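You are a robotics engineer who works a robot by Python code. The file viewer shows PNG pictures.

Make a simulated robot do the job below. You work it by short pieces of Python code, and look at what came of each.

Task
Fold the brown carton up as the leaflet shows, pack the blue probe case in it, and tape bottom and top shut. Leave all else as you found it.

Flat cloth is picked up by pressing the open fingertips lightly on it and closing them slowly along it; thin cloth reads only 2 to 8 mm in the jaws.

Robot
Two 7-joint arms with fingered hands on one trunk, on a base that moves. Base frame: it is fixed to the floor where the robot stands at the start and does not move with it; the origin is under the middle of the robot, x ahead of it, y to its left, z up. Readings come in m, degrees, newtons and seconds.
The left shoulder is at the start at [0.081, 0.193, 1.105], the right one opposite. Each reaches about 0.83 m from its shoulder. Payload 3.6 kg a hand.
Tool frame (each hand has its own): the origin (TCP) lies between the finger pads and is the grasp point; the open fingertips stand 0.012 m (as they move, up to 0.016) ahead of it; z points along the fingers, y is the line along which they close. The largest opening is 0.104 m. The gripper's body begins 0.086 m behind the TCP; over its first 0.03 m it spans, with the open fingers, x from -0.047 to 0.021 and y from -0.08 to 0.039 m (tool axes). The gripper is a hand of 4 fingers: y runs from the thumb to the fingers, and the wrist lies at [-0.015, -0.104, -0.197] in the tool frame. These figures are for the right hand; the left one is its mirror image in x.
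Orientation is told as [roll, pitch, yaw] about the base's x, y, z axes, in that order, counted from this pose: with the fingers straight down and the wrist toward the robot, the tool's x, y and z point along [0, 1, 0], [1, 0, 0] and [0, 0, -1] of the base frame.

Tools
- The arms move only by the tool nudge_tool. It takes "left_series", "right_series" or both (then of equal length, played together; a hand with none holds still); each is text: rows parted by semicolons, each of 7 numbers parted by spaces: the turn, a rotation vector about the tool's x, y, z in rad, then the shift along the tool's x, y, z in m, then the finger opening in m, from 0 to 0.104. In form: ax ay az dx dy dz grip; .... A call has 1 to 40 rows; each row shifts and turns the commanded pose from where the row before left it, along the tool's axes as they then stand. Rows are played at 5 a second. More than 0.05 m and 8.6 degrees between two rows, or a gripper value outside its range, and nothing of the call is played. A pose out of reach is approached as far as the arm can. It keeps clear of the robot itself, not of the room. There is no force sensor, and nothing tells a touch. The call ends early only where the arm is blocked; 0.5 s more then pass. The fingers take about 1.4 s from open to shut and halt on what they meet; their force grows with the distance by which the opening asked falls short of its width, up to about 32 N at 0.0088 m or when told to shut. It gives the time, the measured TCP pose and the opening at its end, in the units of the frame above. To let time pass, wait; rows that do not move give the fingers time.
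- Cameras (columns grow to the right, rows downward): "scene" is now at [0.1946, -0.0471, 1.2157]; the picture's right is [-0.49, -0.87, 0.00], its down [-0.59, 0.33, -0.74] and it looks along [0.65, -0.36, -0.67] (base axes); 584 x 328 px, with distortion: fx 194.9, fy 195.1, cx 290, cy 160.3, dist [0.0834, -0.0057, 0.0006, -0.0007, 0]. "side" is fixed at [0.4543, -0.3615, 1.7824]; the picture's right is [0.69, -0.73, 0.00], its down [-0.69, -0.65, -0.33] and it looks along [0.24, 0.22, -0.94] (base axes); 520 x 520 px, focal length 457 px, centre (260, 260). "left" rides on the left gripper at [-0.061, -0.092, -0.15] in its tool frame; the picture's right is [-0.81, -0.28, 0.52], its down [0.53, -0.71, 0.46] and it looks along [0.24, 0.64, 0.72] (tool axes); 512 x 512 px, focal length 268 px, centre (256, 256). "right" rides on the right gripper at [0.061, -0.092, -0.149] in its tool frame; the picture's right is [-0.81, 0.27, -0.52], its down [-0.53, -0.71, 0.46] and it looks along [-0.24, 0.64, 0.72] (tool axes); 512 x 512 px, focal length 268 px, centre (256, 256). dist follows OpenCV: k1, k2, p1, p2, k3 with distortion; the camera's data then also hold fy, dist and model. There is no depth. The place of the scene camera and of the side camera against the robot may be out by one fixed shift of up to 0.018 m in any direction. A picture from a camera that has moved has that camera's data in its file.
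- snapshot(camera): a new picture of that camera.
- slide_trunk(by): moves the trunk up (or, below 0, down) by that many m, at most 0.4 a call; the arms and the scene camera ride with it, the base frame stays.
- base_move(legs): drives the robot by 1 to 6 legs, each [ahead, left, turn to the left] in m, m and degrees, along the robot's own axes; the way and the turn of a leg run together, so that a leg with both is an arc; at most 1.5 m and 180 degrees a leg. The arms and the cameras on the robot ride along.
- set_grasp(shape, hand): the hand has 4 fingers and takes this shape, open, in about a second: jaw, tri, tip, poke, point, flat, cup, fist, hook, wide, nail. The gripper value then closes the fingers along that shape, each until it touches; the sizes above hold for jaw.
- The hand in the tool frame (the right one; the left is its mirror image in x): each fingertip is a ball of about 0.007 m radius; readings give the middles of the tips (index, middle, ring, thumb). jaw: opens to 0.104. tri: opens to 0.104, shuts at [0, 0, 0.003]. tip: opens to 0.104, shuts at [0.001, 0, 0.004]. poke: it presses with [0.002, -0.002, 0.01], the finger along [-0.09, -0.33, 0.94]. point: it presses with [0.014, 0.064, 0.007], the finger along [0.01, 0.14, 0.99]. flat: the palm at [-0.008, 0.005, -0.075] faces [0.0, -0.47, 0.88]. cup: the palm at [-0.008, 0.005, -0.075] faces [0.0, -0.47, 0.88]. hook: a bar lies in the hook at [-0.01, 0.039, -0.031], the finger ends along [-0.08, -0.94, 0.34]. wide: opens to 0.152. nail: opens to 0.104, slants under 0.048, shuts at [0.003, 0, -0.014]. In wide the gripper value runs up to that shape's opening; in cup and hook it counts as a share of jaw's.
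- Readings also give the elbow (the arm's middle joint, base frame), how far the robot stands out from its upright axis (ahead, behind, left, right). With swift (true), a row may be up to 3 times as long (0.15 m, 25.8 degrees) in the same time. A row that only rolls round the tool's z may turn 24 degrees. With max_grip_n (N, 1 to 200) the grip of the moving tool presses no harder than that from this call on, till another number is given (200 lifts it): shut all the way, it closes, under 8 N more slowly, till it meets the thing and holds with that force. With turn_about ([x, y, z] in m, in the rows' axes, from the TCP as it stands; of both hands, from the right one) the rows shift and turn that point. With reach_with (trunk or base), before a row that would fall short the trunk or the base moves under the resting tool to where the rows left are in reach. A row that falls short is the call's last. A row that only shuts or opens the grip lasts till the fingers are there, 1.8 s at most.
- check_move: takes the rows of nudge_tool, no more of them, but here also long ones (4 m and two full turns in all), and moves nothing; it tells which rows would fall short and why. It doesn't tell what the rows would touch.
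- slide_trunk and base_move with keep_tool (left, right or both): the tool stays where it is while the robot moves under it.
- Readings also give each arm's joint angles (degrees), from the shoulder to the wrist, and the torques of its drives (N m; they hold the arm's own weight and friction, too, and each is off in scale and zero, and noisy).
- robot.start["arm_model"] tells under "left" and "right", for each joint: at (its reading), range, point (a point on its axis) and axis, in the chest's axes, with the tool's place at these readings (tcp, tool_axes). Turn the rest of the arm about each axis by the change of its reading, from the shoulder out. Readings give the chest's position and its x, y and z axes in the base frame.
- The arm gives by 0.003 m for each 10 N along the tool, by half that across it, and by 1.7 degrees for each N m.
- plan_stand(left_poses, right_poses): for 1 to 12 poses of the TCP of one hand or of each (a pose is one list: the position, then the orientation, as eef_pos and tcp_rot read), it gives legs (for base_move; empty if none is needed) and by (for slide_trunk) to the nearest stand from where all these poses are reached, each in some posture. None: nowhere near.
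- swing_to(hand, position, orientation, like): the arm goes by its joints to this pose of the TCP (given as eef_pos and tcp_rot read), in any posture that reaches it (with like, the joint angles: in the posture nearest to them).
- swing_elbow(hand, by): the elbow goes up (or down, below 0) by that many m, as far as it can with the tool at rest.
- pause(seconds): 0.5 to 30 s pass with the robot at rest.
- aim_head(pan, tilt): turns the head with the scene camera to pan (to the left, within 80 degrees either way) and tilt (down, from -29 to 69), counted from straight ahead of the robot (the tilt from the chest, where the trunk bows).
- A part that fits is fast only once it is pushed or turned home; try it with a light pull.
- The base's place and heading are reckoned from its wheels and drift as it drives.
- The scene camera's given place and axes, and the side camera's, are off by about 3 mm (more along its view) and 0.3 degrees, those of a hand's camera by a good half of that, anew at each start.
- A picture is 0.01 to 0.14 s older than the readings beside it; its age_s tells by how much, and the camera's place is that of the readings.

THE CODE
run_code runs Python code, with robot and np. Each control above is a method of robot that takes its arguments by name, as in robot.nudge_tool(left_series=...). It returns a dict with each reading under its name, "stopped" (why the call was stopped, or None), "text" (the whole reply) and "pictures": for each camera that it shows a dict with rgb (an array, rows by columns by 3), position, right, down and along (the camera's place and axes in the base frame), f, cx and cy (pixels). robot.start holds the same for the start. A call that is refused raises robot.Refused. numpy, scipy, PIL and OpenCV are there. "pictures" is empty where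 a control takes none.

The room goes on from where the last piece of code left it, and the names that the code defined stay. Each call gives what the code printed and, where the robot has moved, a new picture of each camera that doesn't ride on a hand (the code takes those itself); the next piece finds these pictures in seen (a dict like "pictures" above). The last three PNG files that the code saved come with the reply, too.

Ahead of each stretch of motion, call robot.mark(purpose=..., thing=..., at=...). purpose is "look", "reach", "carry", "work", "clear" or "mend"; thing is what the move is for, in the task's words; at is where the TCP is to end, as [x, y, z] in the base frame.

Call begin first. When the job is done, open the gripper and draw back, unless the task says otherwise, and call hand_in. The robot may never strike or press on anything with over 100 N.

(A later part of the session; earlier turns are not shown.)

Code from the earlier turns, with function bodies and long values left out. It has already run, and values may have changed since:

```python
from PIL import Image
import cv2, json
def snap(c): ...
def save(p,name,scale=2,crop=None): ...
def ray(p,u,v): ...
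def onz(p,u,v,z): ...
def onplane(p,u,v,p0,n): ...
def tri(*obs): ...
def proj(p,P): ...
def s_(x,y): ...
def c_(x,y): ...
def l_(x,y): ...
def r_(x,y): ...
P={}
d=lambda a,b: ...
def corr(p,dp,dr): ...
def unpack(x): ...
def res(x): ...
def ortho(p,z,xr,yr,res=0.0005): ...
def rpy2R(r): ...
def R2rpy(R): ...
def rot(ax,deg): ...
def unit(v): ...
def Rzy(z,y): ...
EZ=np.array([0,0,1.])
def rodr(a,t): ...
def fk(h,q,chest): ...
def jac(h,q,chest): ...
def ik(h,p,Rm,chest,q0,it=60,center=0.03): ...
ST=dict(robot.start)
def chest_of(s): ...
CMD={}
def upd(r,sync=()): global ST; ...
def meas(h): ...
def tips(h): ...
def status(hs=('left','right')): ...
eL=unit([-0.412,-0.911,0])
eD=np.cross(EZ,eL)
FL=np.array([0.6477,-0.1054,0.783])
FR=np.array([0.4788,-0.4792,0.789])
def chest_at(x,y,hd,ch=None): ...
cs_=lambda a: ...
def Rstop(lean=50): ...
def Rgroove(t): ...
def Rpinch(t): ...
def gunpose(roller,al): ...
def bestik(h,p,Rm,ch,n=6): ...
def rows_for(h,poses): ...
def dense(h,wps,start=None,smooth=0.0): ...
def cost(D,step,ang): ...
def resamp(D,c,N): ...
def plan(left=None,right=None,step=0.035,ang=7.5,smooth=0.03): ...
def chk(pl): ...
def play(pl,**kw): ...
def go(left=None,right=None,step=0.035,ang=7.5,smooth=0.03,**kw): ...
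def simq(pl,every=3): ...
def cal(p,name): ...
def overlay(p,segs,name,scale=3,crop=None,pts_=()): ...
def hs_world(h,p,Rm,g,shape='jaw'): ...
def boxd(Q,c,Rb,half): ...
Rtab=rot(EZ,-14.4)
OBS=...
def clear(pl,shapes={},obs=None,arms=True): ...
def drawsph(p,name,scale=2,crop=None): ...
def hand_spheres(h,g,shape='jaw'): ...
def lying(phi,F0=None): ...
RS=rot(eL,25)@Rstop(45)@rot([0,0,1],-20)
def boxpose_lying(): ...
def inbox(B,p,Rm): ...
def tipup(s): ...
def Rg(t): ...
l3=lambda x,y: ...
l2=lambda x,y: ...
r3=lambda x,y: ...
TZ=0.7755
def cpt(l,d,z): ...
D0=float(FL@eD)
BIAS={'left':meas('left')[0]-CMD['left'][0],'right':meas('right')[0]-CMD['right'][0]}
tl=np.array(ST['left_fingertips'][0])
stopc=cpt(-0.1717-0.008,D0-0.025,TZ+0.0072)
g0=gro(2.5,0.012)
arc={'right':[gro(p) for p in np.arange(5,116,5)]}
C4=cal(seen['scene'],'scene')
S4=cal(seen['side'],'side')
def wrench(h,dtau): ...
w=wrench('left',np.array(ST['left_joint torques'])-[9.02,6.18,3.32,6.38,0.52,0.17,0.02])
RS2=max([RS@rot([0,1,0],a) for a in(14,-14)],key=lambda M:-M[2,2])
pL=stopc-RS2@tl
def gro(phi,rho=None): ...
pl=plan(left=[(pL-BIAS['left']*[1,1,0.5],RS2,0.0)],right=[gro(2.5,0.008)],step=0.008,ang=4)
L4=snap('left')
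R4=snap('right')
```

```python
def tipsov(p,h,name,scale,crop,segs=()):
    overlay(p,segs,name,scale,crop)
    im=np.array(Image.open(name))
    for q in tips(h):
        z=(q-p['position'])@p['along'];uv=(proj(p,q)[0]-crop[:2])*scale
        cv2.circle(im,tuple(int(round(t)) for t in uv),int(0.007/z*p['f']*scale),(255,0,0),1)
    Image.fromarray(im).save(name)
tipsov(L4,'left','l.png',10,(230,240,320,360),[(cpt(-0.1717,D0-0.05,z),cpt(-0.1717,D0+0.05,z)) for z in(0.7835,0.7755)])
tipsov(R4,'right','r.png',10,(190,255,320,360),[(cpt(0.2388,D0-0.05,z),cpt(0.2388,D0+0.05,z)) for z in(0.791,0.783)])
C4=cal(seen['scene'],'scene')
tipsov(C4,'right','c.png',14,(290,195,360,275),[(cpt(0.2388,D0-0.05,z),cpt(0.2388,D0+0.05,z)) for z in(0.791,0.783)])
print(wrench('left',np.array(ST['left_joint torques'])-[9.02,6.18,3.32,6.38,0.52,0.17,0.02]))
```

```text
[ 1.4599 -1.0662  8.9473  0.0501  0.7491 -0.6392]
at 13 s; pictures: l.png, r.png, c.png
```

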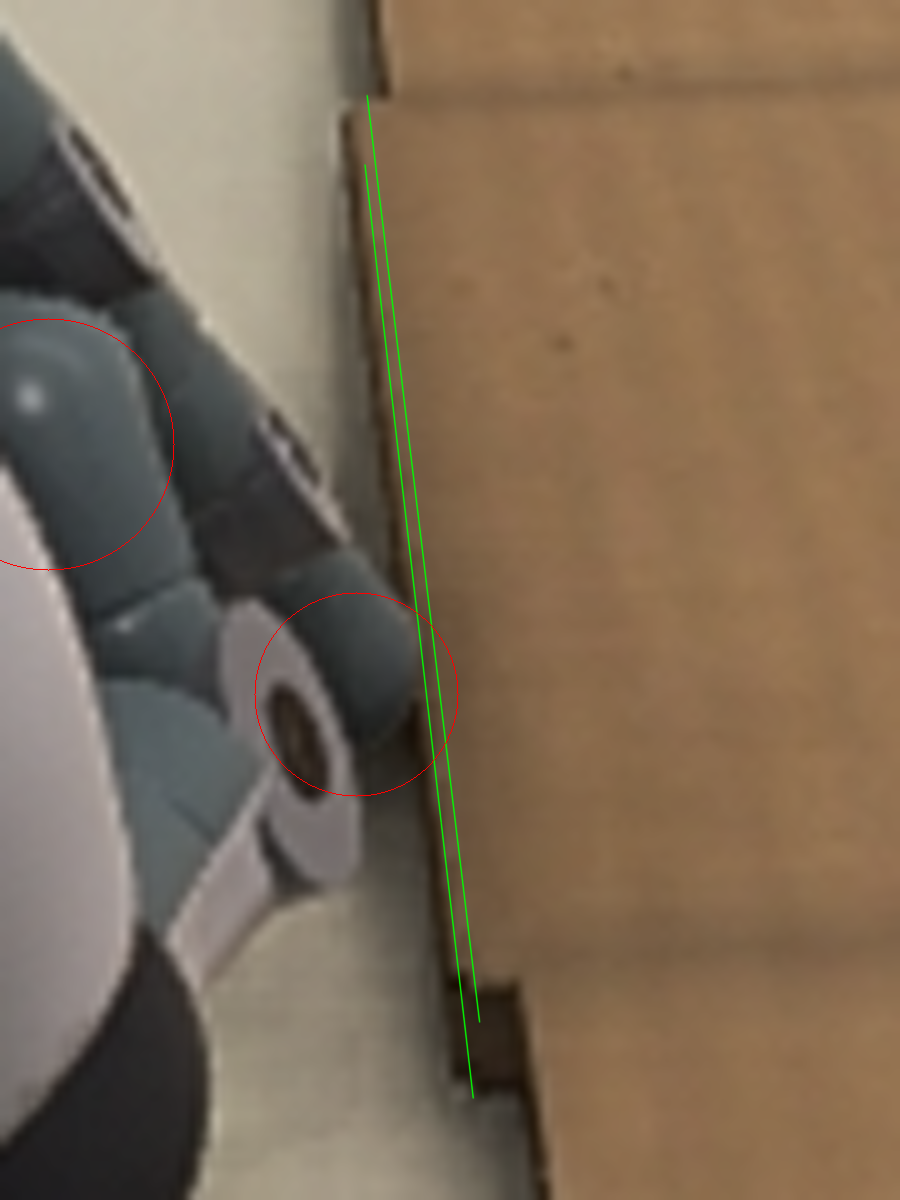

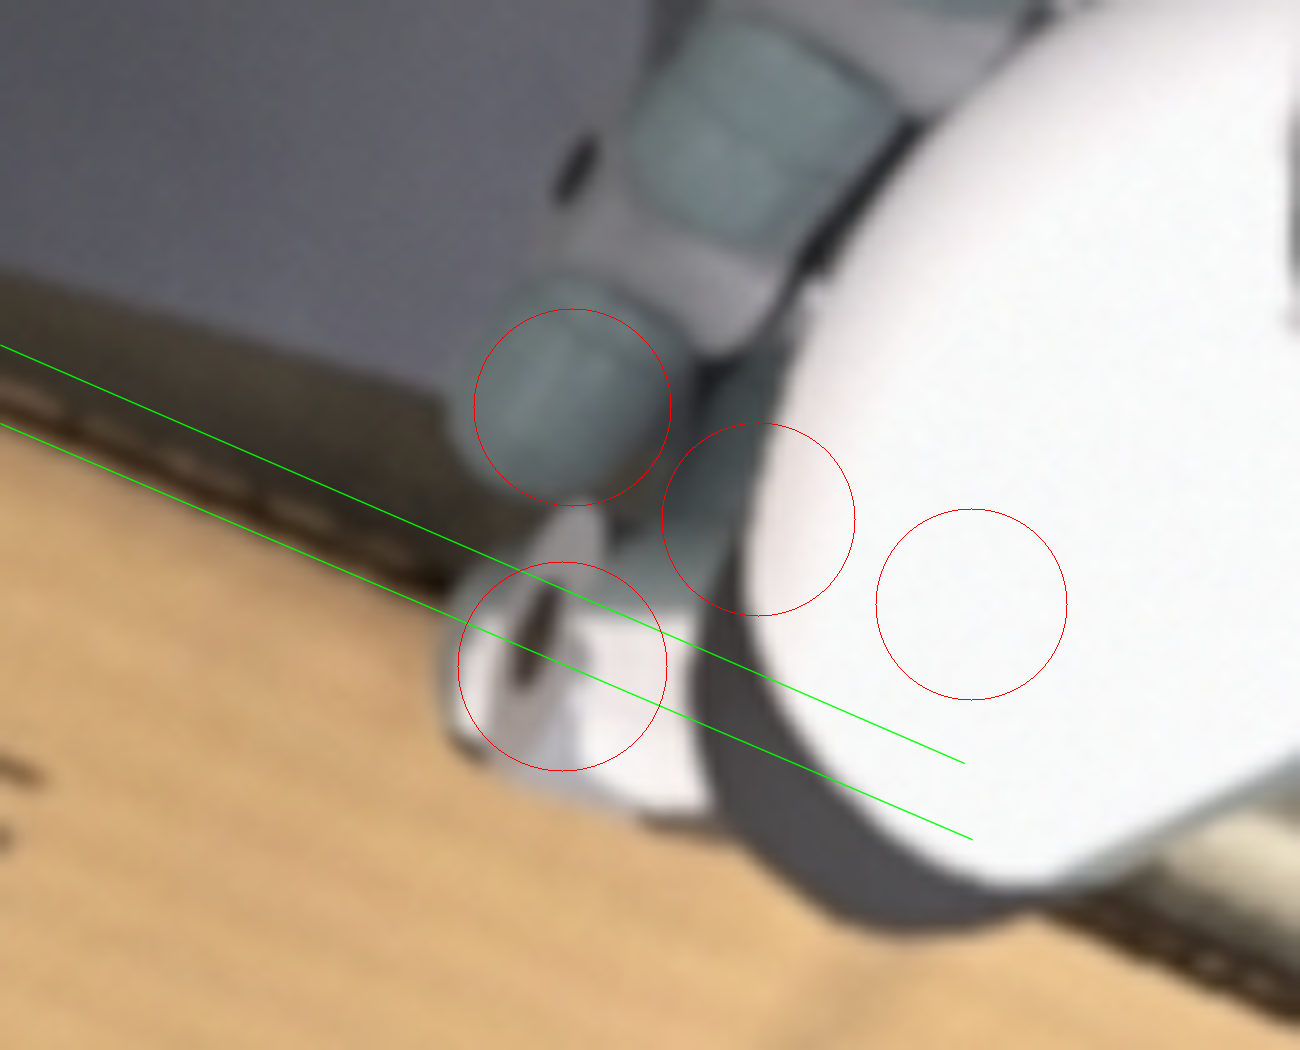

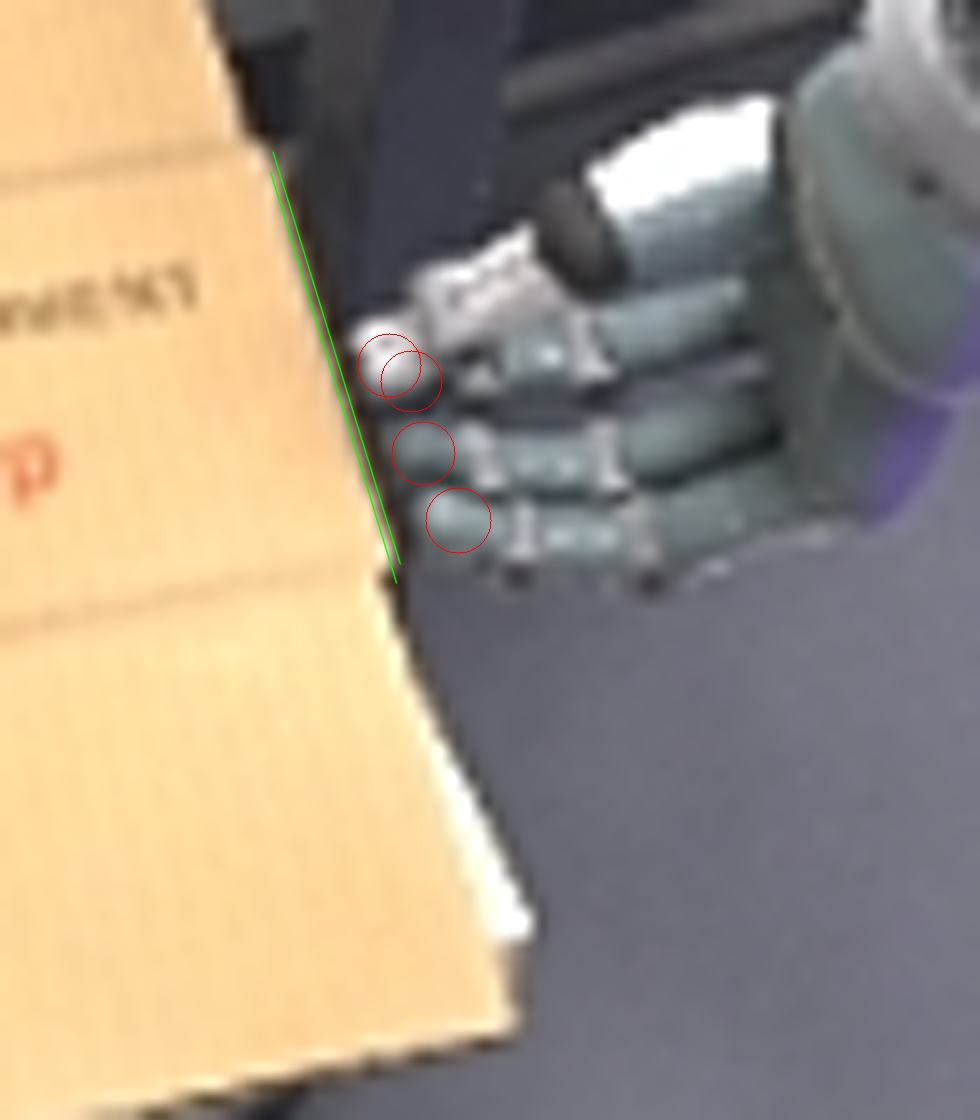

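```python
robot.mark(purpose='reach',thing='brown carton',at=list(pL-0.004*eL))
p=CMD['left'][0]
pl={'left':[(p-0.002*eL+0.005*EZ,RS2,0.0),(p-0.005*eL+0.006*EZ,RS2,0.0),(p-0.005*eL+0.003*EZ,RS2,0.0),(p-0.005*eL+0.0005*EZ,RS2,0.0)],'right':[gro(2.5,x) for x in(0.006,0.004,0.003,0.002)]}
play(pl);status();print(np.array([(t@eL,t[2]) for t in tips('right')]),tips('left')[0]@eL,tips('left')[0])
L4=snap('left');R4=snap('right')
tipsov(L4,'left','l.png',10,(230,240,320,360),[(cpt(-0.1717,D0-0.05,z),cpt(-0.1717,D0+0.05,z)) for z in(0.7835,0.7755)])
tipsov(R4,'right','r.png',10,(190,255,320,360),[(cpt(0.2388,D0-0.05,z),cpt(0.2388,D0+0.05,z)) for z in(0.791,0.783)])
```

```text
left pos [ 0.6288 -0.0791  0.7887] rpy [-35.6 -10.6 -10.3] err mm [-0.  -0.1  3.7] deg [-0.3 -0.3 -0.2] gap 0.0
   q [33.7, 36.8, -29.9, 89.1, 65.0, -27.7, 10.1] tau [6.18, 5.4, 1.29, 4.52, -0.07, -0.29, -0.15]
right pos [ 0.463  -0.4819  0.794 ] rpy [  -0.3   65.  -122.4] err mm [-0.7 -0.5 -0.5] deg [0.1 0.1 0.2] gap 0.0036
   q [37.2, 75.0, -52.8, 102.8, 89.6, -38.0, 128.0] tau [7.55, 15.06, 7.44, 1.55, 0.24, 0.37, -0.01]
t 14.4 base [0.1039, -0.1593, -5.8] chest [0.1376, -0.1657, 1.2362] [0.9201, -0.0955, -0.3799]
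[[0.2494 0.7841]
 [0.2474 0.783 ]
 [0.2491 0.7857]
 [0.2414 0.8019]] -0.1837455114832171 [ 0.6282 -0.0824  0.7875]
at 14 s; pictures: scene, side, l.png, r.png
```

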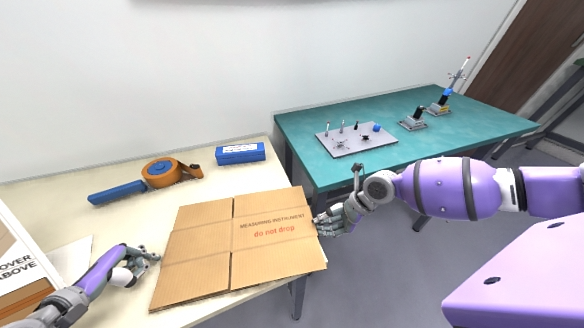

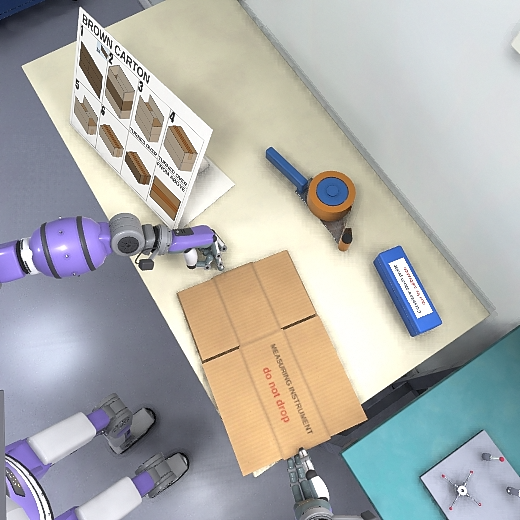

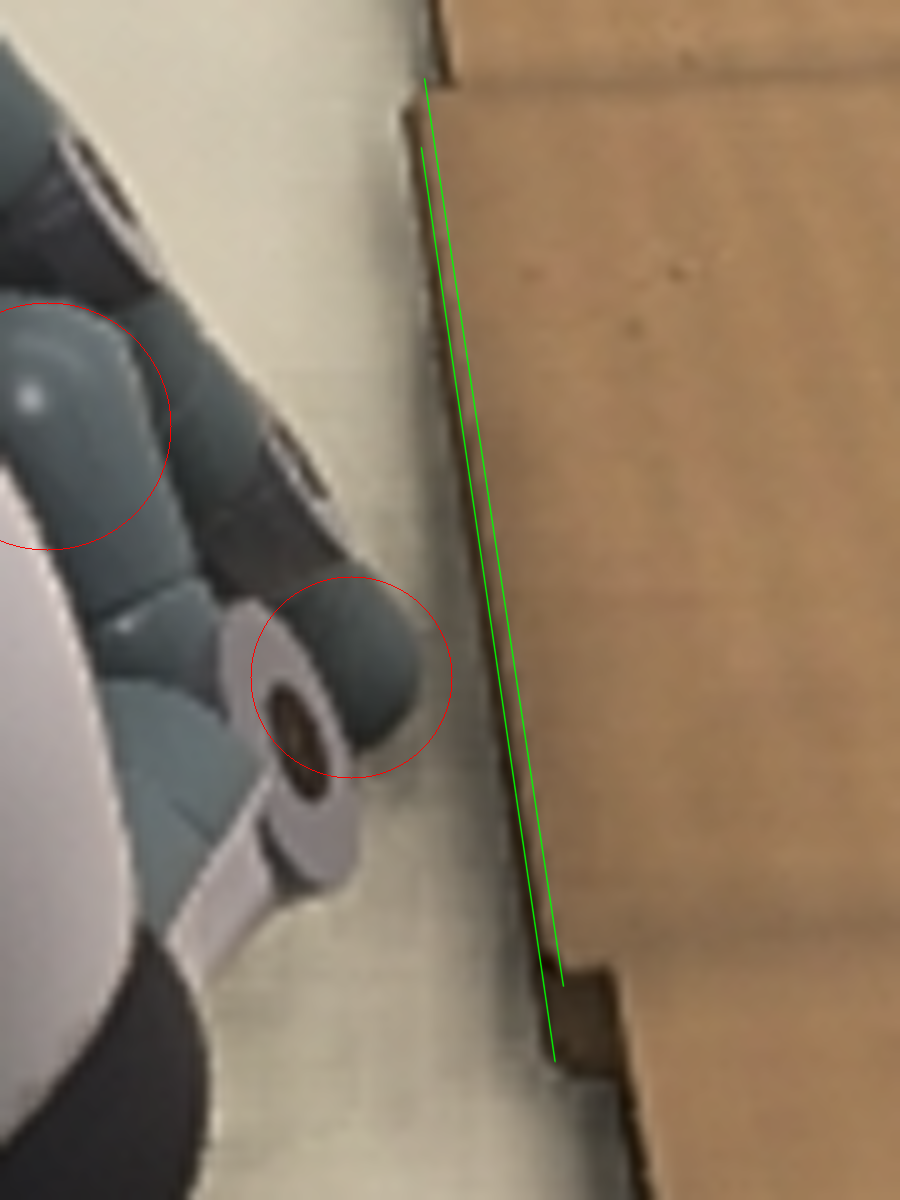

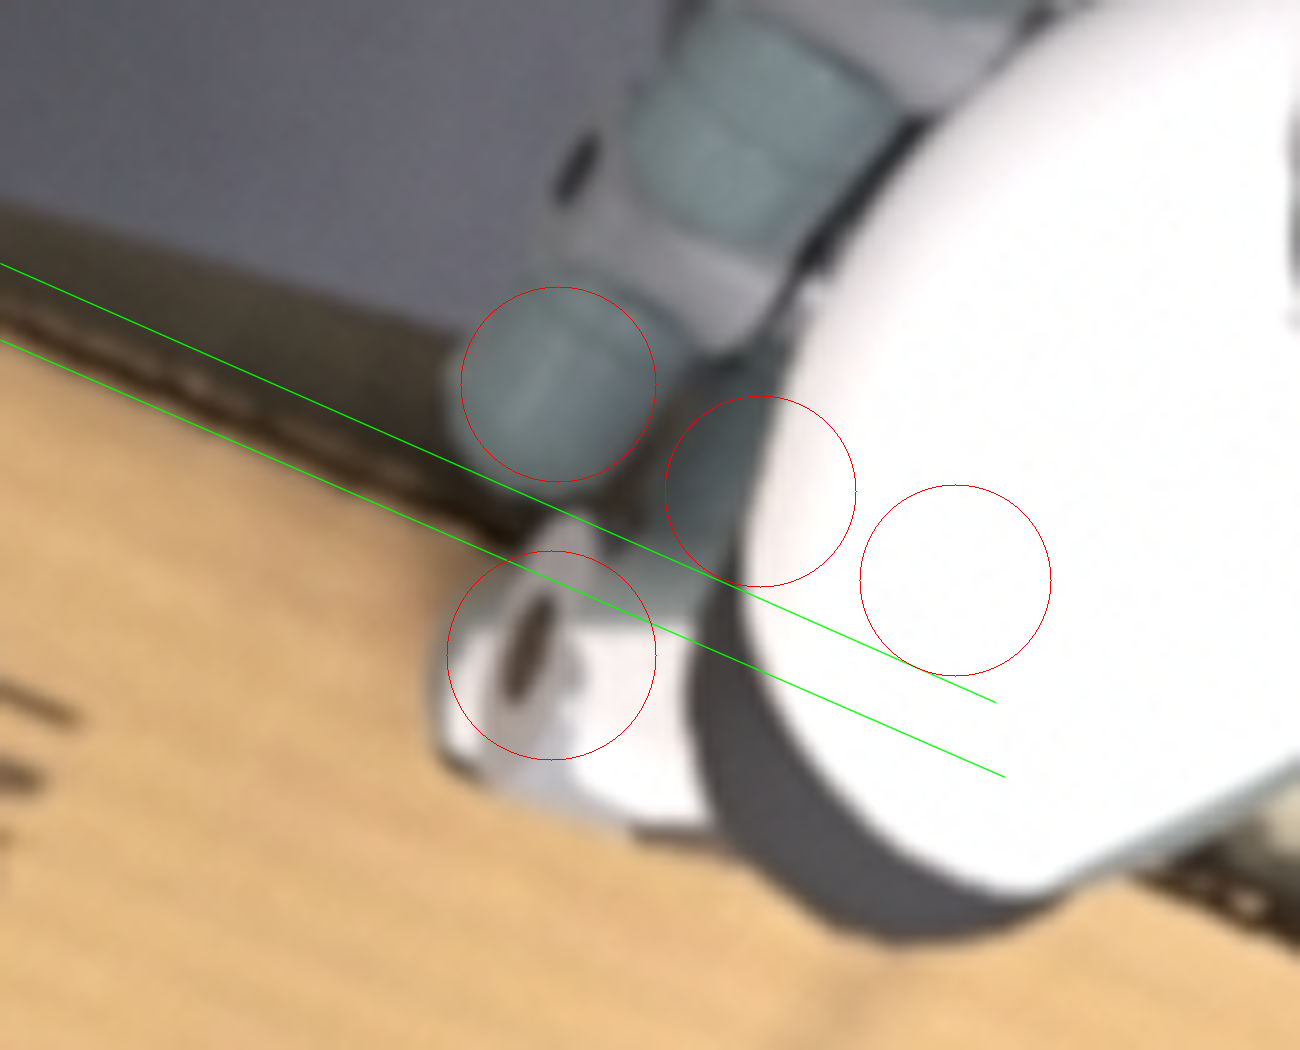

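```python
TZ=0.779;OBS['table']=(np.array([0.375,-0.45,TZ-0.015])+Rtab@[0.3,0.6,0],Rtab,np.array([0.3,0.6,0.015]))
BIAS['right']=np.array([-0.001,0,0])
def gro(phi,rho=None):
    c,s=cs_(phi);t=np.interp(phi,[0,55,90,120],[25,25,38,48])
    if rho is None: rho=np.interp(phi,[0,15,28,45,90],[-0.004,-0.004,-0.001,0.002,0.004])
    l=-0.1762+0.004*s+0.240+(0.1705+rho)*c+0.008;z=TZ+0.004+(0.1705+rho)*s+0.007
    return cpt(l,D0-0.015,z)-BIAS['right'],Rg(t),0.005
seq=[gro(2.5,x) for x in(0.005,0.002,-0.001,-0.004)]+[gro(p) for p in(3.5,5,7,9,11,13,15,18,21,24,27,30)]
robot.mark(purpose='work',thing='brown carton',at=list(seq[-1][0]))
p=CMD['left'][0]+0.001*EZ
pl={'right':seq,'left':[(p,RS2,0.0)]*len(seq)}
play(pl);status();print(np.array([(t@eL,t[2]) for t in tips('right')]),tips('left')[0]@eL,tips('left')[0])
L4=snap('left');R4=snap('right');save(L4,'l.png',2);save(R4,'r.png',2)
save(seen['scene'],'c.png',4,(100,130,400,328))
```

```text
left pos [ 0.6311 -0.0749  0.7894] rpy [-35.2 -10.6 -10.2] err mm [2.3 4.1 3.4] deg [ 0.1 -0.4 -0.1] gap 0.0
   q [33.6, 37.1, -29.7, 89.2, 64.9, -27.8, 10.2] tau [6.55, 2.23, -0.45, 7.86, 0.84, -0.33, 0.12]
right pos [ 0.4706 -0.4598  0.8754] rpy [   0.    64.5 -122.1] err mm [-3.  -3.6  0.5] deg [-0.4  0.3  0.2] gap 0.004
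   q [41.5, 81.9, -48.5, 115.9, 87.6, -45.0, 140.5] tau [8.59, 8.49, 8.68, 4.14, 1.41, 1.61, -0.11]
t 18.1 base [0.1038, -0.1593, -5.8] chest [0.1372, -0.1659, 1.2362] [0.9202, -0.0955, -0.3797]
[[0.2262 0.8655]
 [0.2238 0.8669]
 [0.2259 0.867 ]
 [0.218  0.8832]] -0.1886392104442977 [ 0.6331 -0.0793  0.7875]
at 18 s; pictures: scene, side, l.png, r.png, c.png
```

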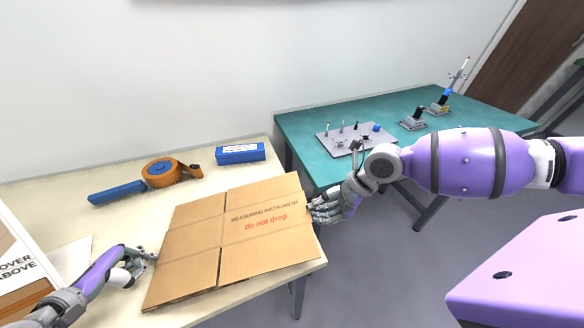

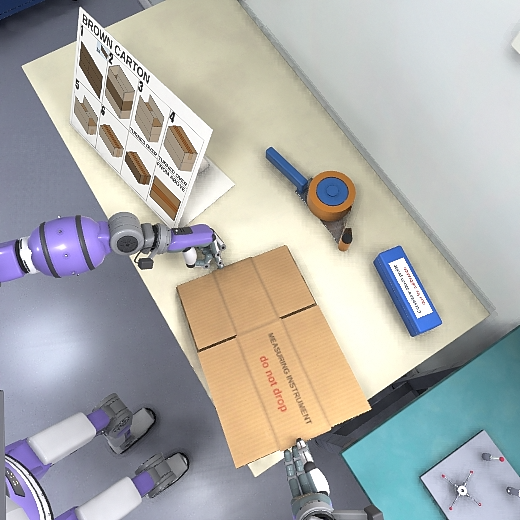

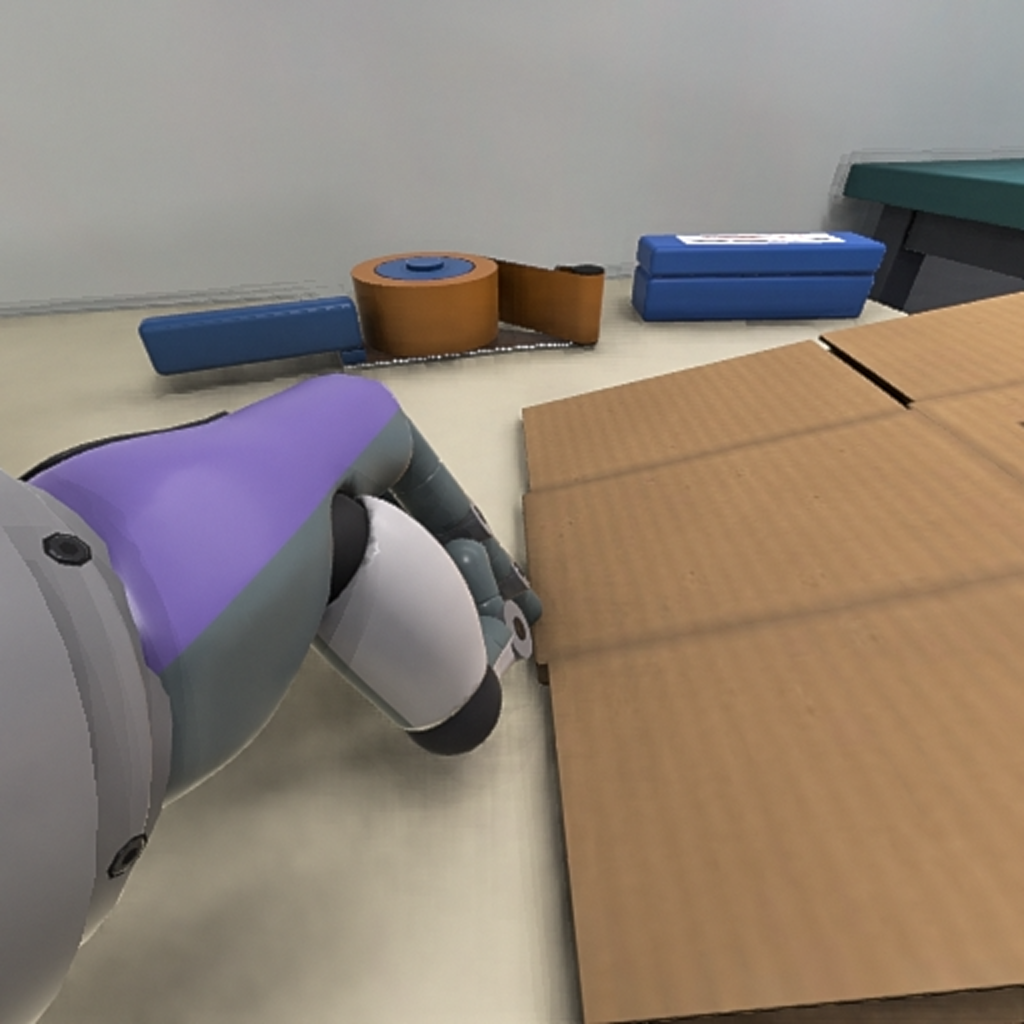

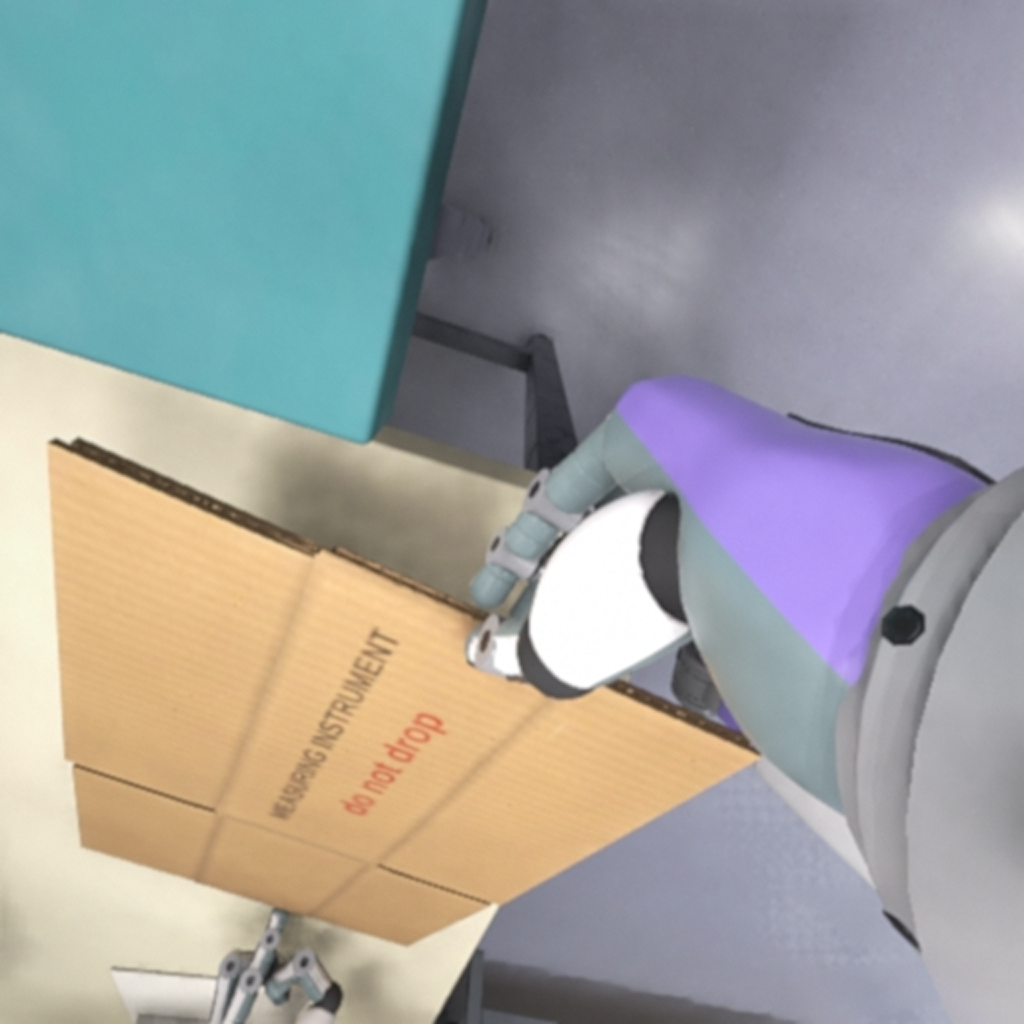

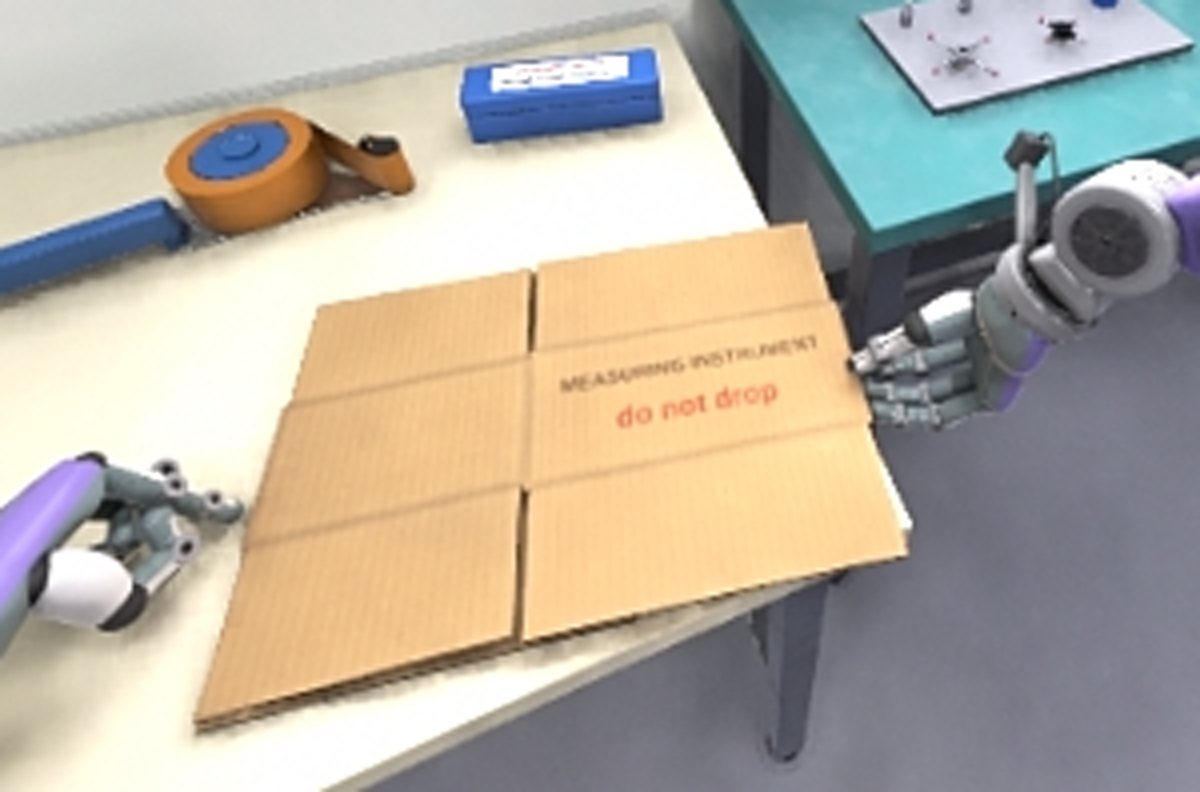

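```python
print(wrench('right',np.array(ST['right_joint torques'])-[7.0,15.3,7.9,1.0,0.26,0.39,0]))
print(wrench('left',np.array(ST['left_joint torques'])-[6.18,5.4,1.29,4.52,-0.07,-0.29,-0.15]))
C4=cal(seen['scene'],'scene');S4=cal(seen['side'],'side')
for nm,o in dict(sfi=[(L4,909/2,404/2),(R4,216/2,810/2),(C4,100+533/4,130+351/4)],sni=[(R4,379/2,865/2),(C4,100+523/4,130+487/4)],Lfar=[(L4,526/2,494/2),(R4,196/2,881/2),(C4,100+285/4,130+405/4)],Rfar=[(R4,320/2,550/2),(C4,100+836/4,130+301/4)],A=[(L4,523/2,409/2),(R4,82/2,845/2),(C4,100+317/4,130+306/4)]).items():
    x,e=tri(*o);print(nm,round(x@eL,4),round(x@eD,4),round(x[2],4),np.round(e,4))
save(C4,'c.png',8,(135,250,335,325));save(L4,'l.png',4,(256,400,512,512));save(S4,'s.png',5,(165,235,385,485))
```

```text
[-13.6525 -11.7558   4.4568  -0.3274  -1.366   -0.8026]
[ 5.017   6.2235 -4.5437 -0.3416  0.0906 -0.4855]
sfi -0.0092 0.6817 0.8202 [0.0104 0.008  0.0169]
sni -0.0026 0.5767 0.8268 [0.0094 0.0094]
Lfar -0.1801 0.6821 0.7834 [0.0039 0.0021 0.0048]
Rfar 0.2164 0.6682 0.8506 [0.0202 0.0202]
A -0.1773 0.7672 0.7841 [0.0035 0.0013 0.0042]
at 18 s; pictures: c.png, l.png, s.png
```

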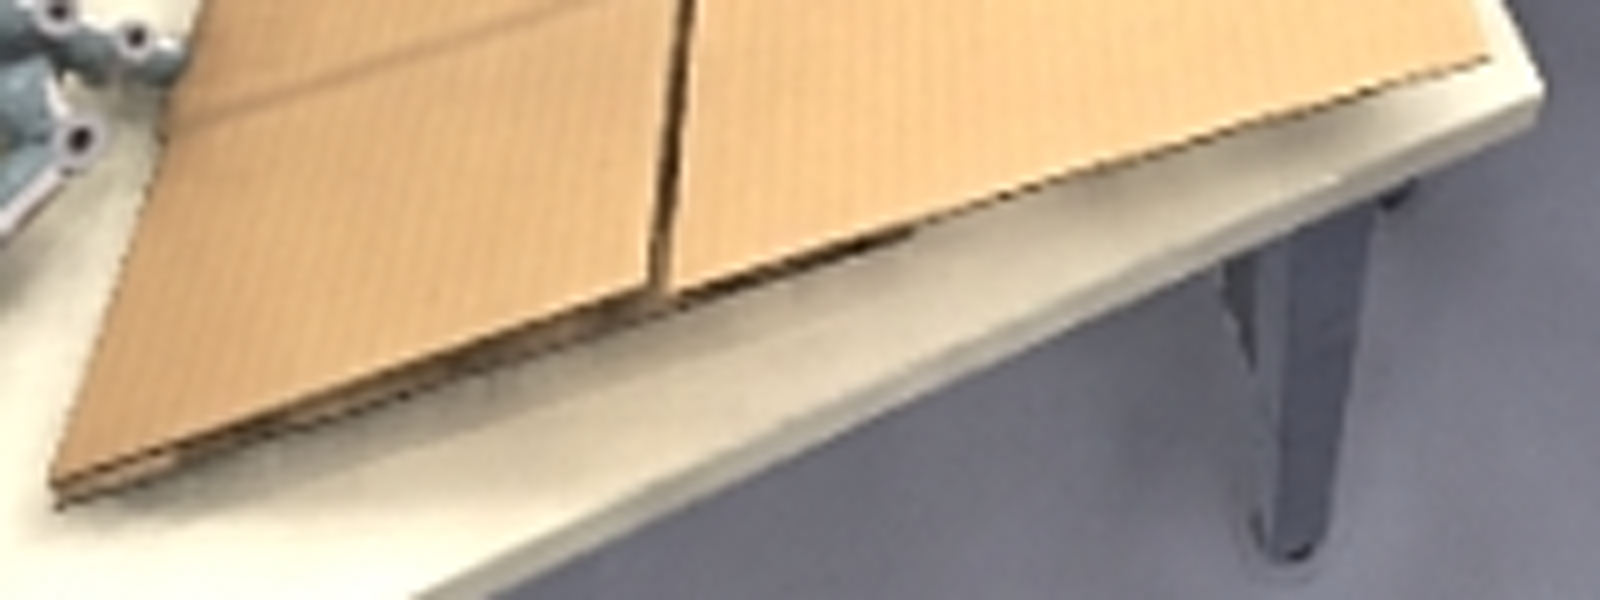

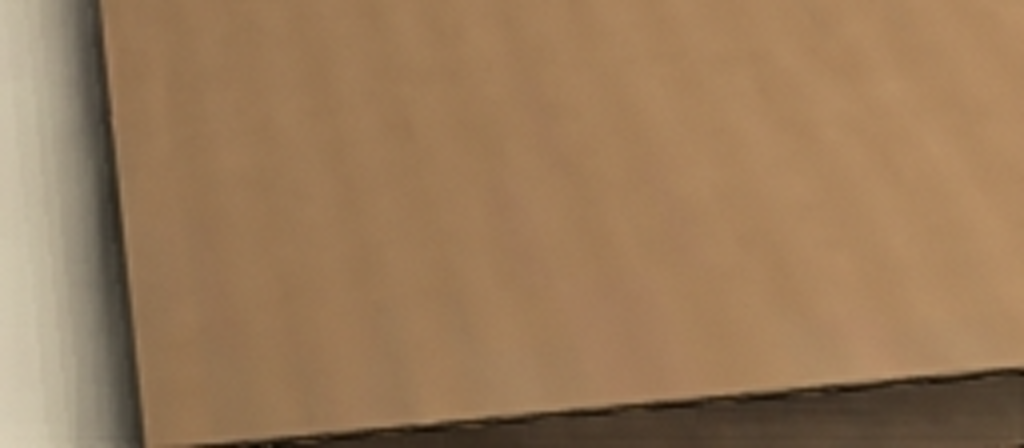

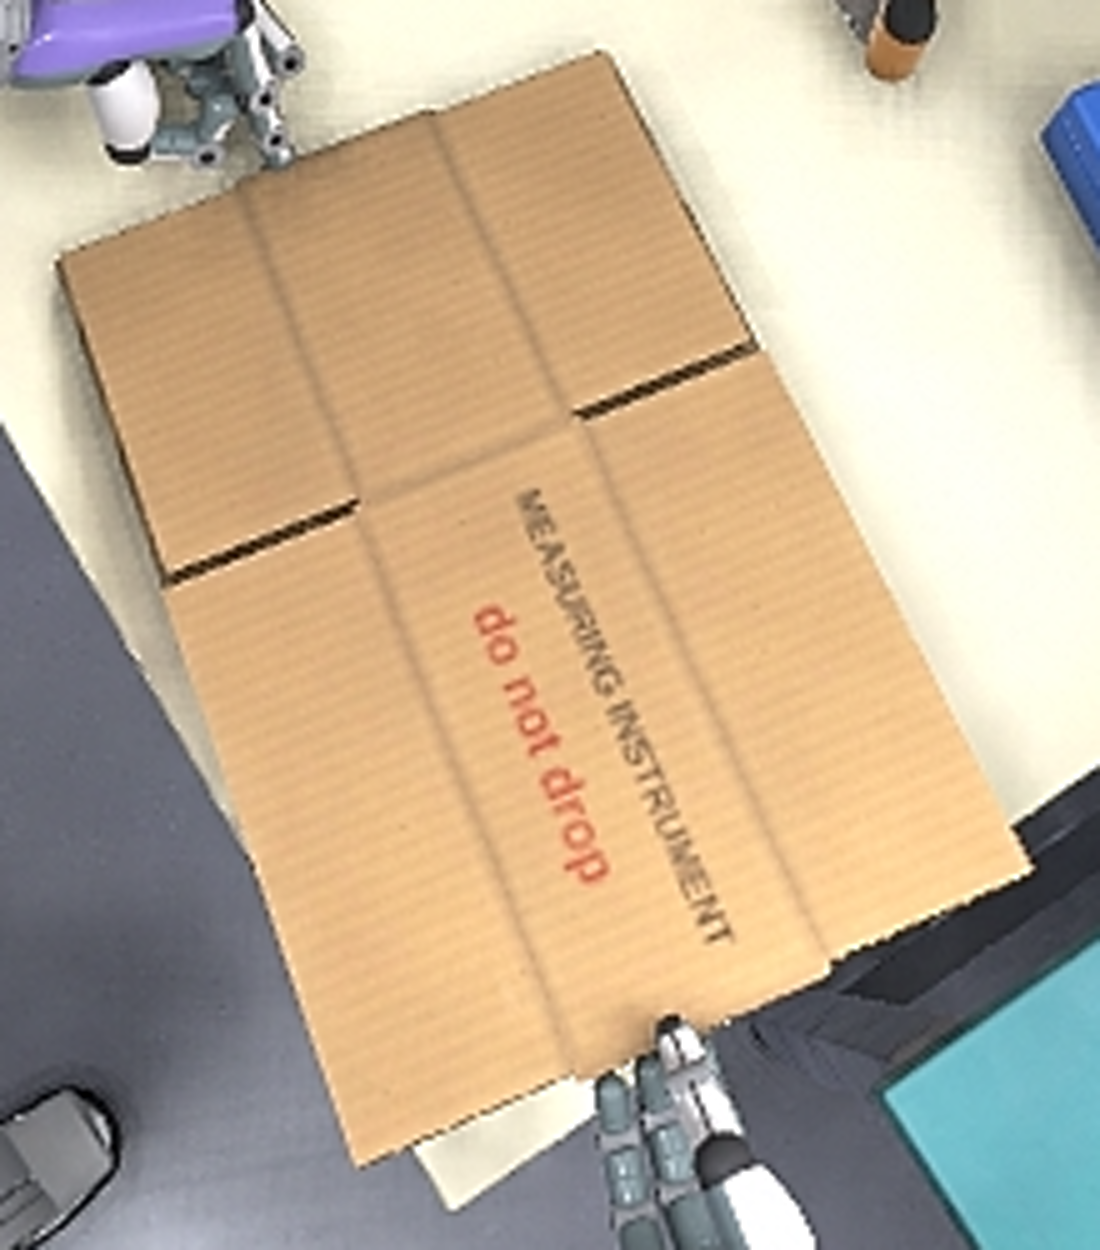

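```python
def pics():
    global Ln,Rn,Cn,Sn
    Ln=snap('left');Rn=snap('right');Cn=cal(snap('scene'),'scene');Sn=cal(snap('side'),'side')
s4=lambda x,y:(S4,165+x/5,235+y/5)
Q={}
for nm,o in dict(sfi=[(L4,909/2,404/2),(R4,216/2,810/2),s4(575,416)],sni=[(R4,379/2,865/2),s4(358,503)],Lfar=[(L4,526/2,494/2),(R4,196/2,881/2),s4(425,110)],Rfar=[(R4,320/2,550/2),s4(830,970)],A=[(L4,523/2,409/2),(R4,82/2,845/2),s4(605,52)]).items():
    x,e=tri(*o);Q[nm]=x;print(nm,round(x@eL,4),round(x@eD,4),round(x[2],4),np.round(e,4))
a=Q['sfi']-Q['Lfar'];b=Q['Rfar']-Q['sfi']
print(np.degrees(np.arctan2(a[2],a@eL)),np.degrees(np.arctan2(b[2],b@eL)),np.linalg.norm(a),np.linalg.norm(b))
```

```text
sfi -0.0197 0.6848 0.8235 [0.0005 0.0006 0.0002]
sni -0.0201 0.5838 0.8241 [0.0031 0.0031]
Lfar -0.184 0.682 0.7837 [0.0006 0.0017 0.0012]
Rfar 0.2164 0.6831 0.8712 [0.0002 0.0002]
A -0.1796 0.7689 0.7842 [0.001  0.0024 0.0024]
13.622563236945107 11.411088862145164 0.1691083296655434 0.24079798554226634
at 18 s; pictures: none, as the robot has not moved
```

```python
def flatp(el,d):
    c,s=cs_(el);return cpt(-0.1762+d*c,D0-0.015,TZ+0.004+d*s)-BIAS['right'],Rg(25),0.005
seq=[flatp(12.8,0.411),flatp(11.5,0.4135),flatp(9.5,0.415),flatp(7,0.415),flatp(4.5,0.415),flatp(2.8,0.415),flatp(1.5,0.416),flatp(1.2,0.419),flatp(1.2,0.426),flatp(1.5,0.436)]
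robot.mark(purpose='mend',thing='brown carton',at=list(seq[-1][0]))
pl={'right':seq};play(pl);status();pics()
overlay(Cn,[],'c.png',5,(130,160,350,328),list(P.values()))
overlay(Rn,[],'r.png',2.5,None,list(P.values()))
```

```text
left pos [ 0.629  -0.0781  0.7886] rpy [-35.6 -10.4 -10.4] err mm [0.2 0.9 2.6] deg [-0.3 -0.1 -0.3] gap 0.0
   q [33.6, 36.9, -29.7, 89.4, 64.7, -27.8, 10.5] tau [7.41, 5.07, 2.3, 5.07, 0.12, 0.05, -0.03]
right pos [ 0.4567 -0.492   0.7955] rpy [   0.    64.9 -122.4] err mm [-0.9 -0.5  1.1] deg [-0.1  0.1 -0.1] gap 0.0036
   q [37.9, 76.8, -54.8, 102.3, 93.0, -36.5, 124.9] tau [6.87, 15.69, 6.98, 1.7, 0.13, 0.36, 0.08]
t 20.6 base [0.1038, -0.1593, -5.8] chest [0.1375, -0.1655, 1.236] [0.92, -0.0955, -0.3802]
at 21 s; pictures: scene, side, c.png, r.png
```

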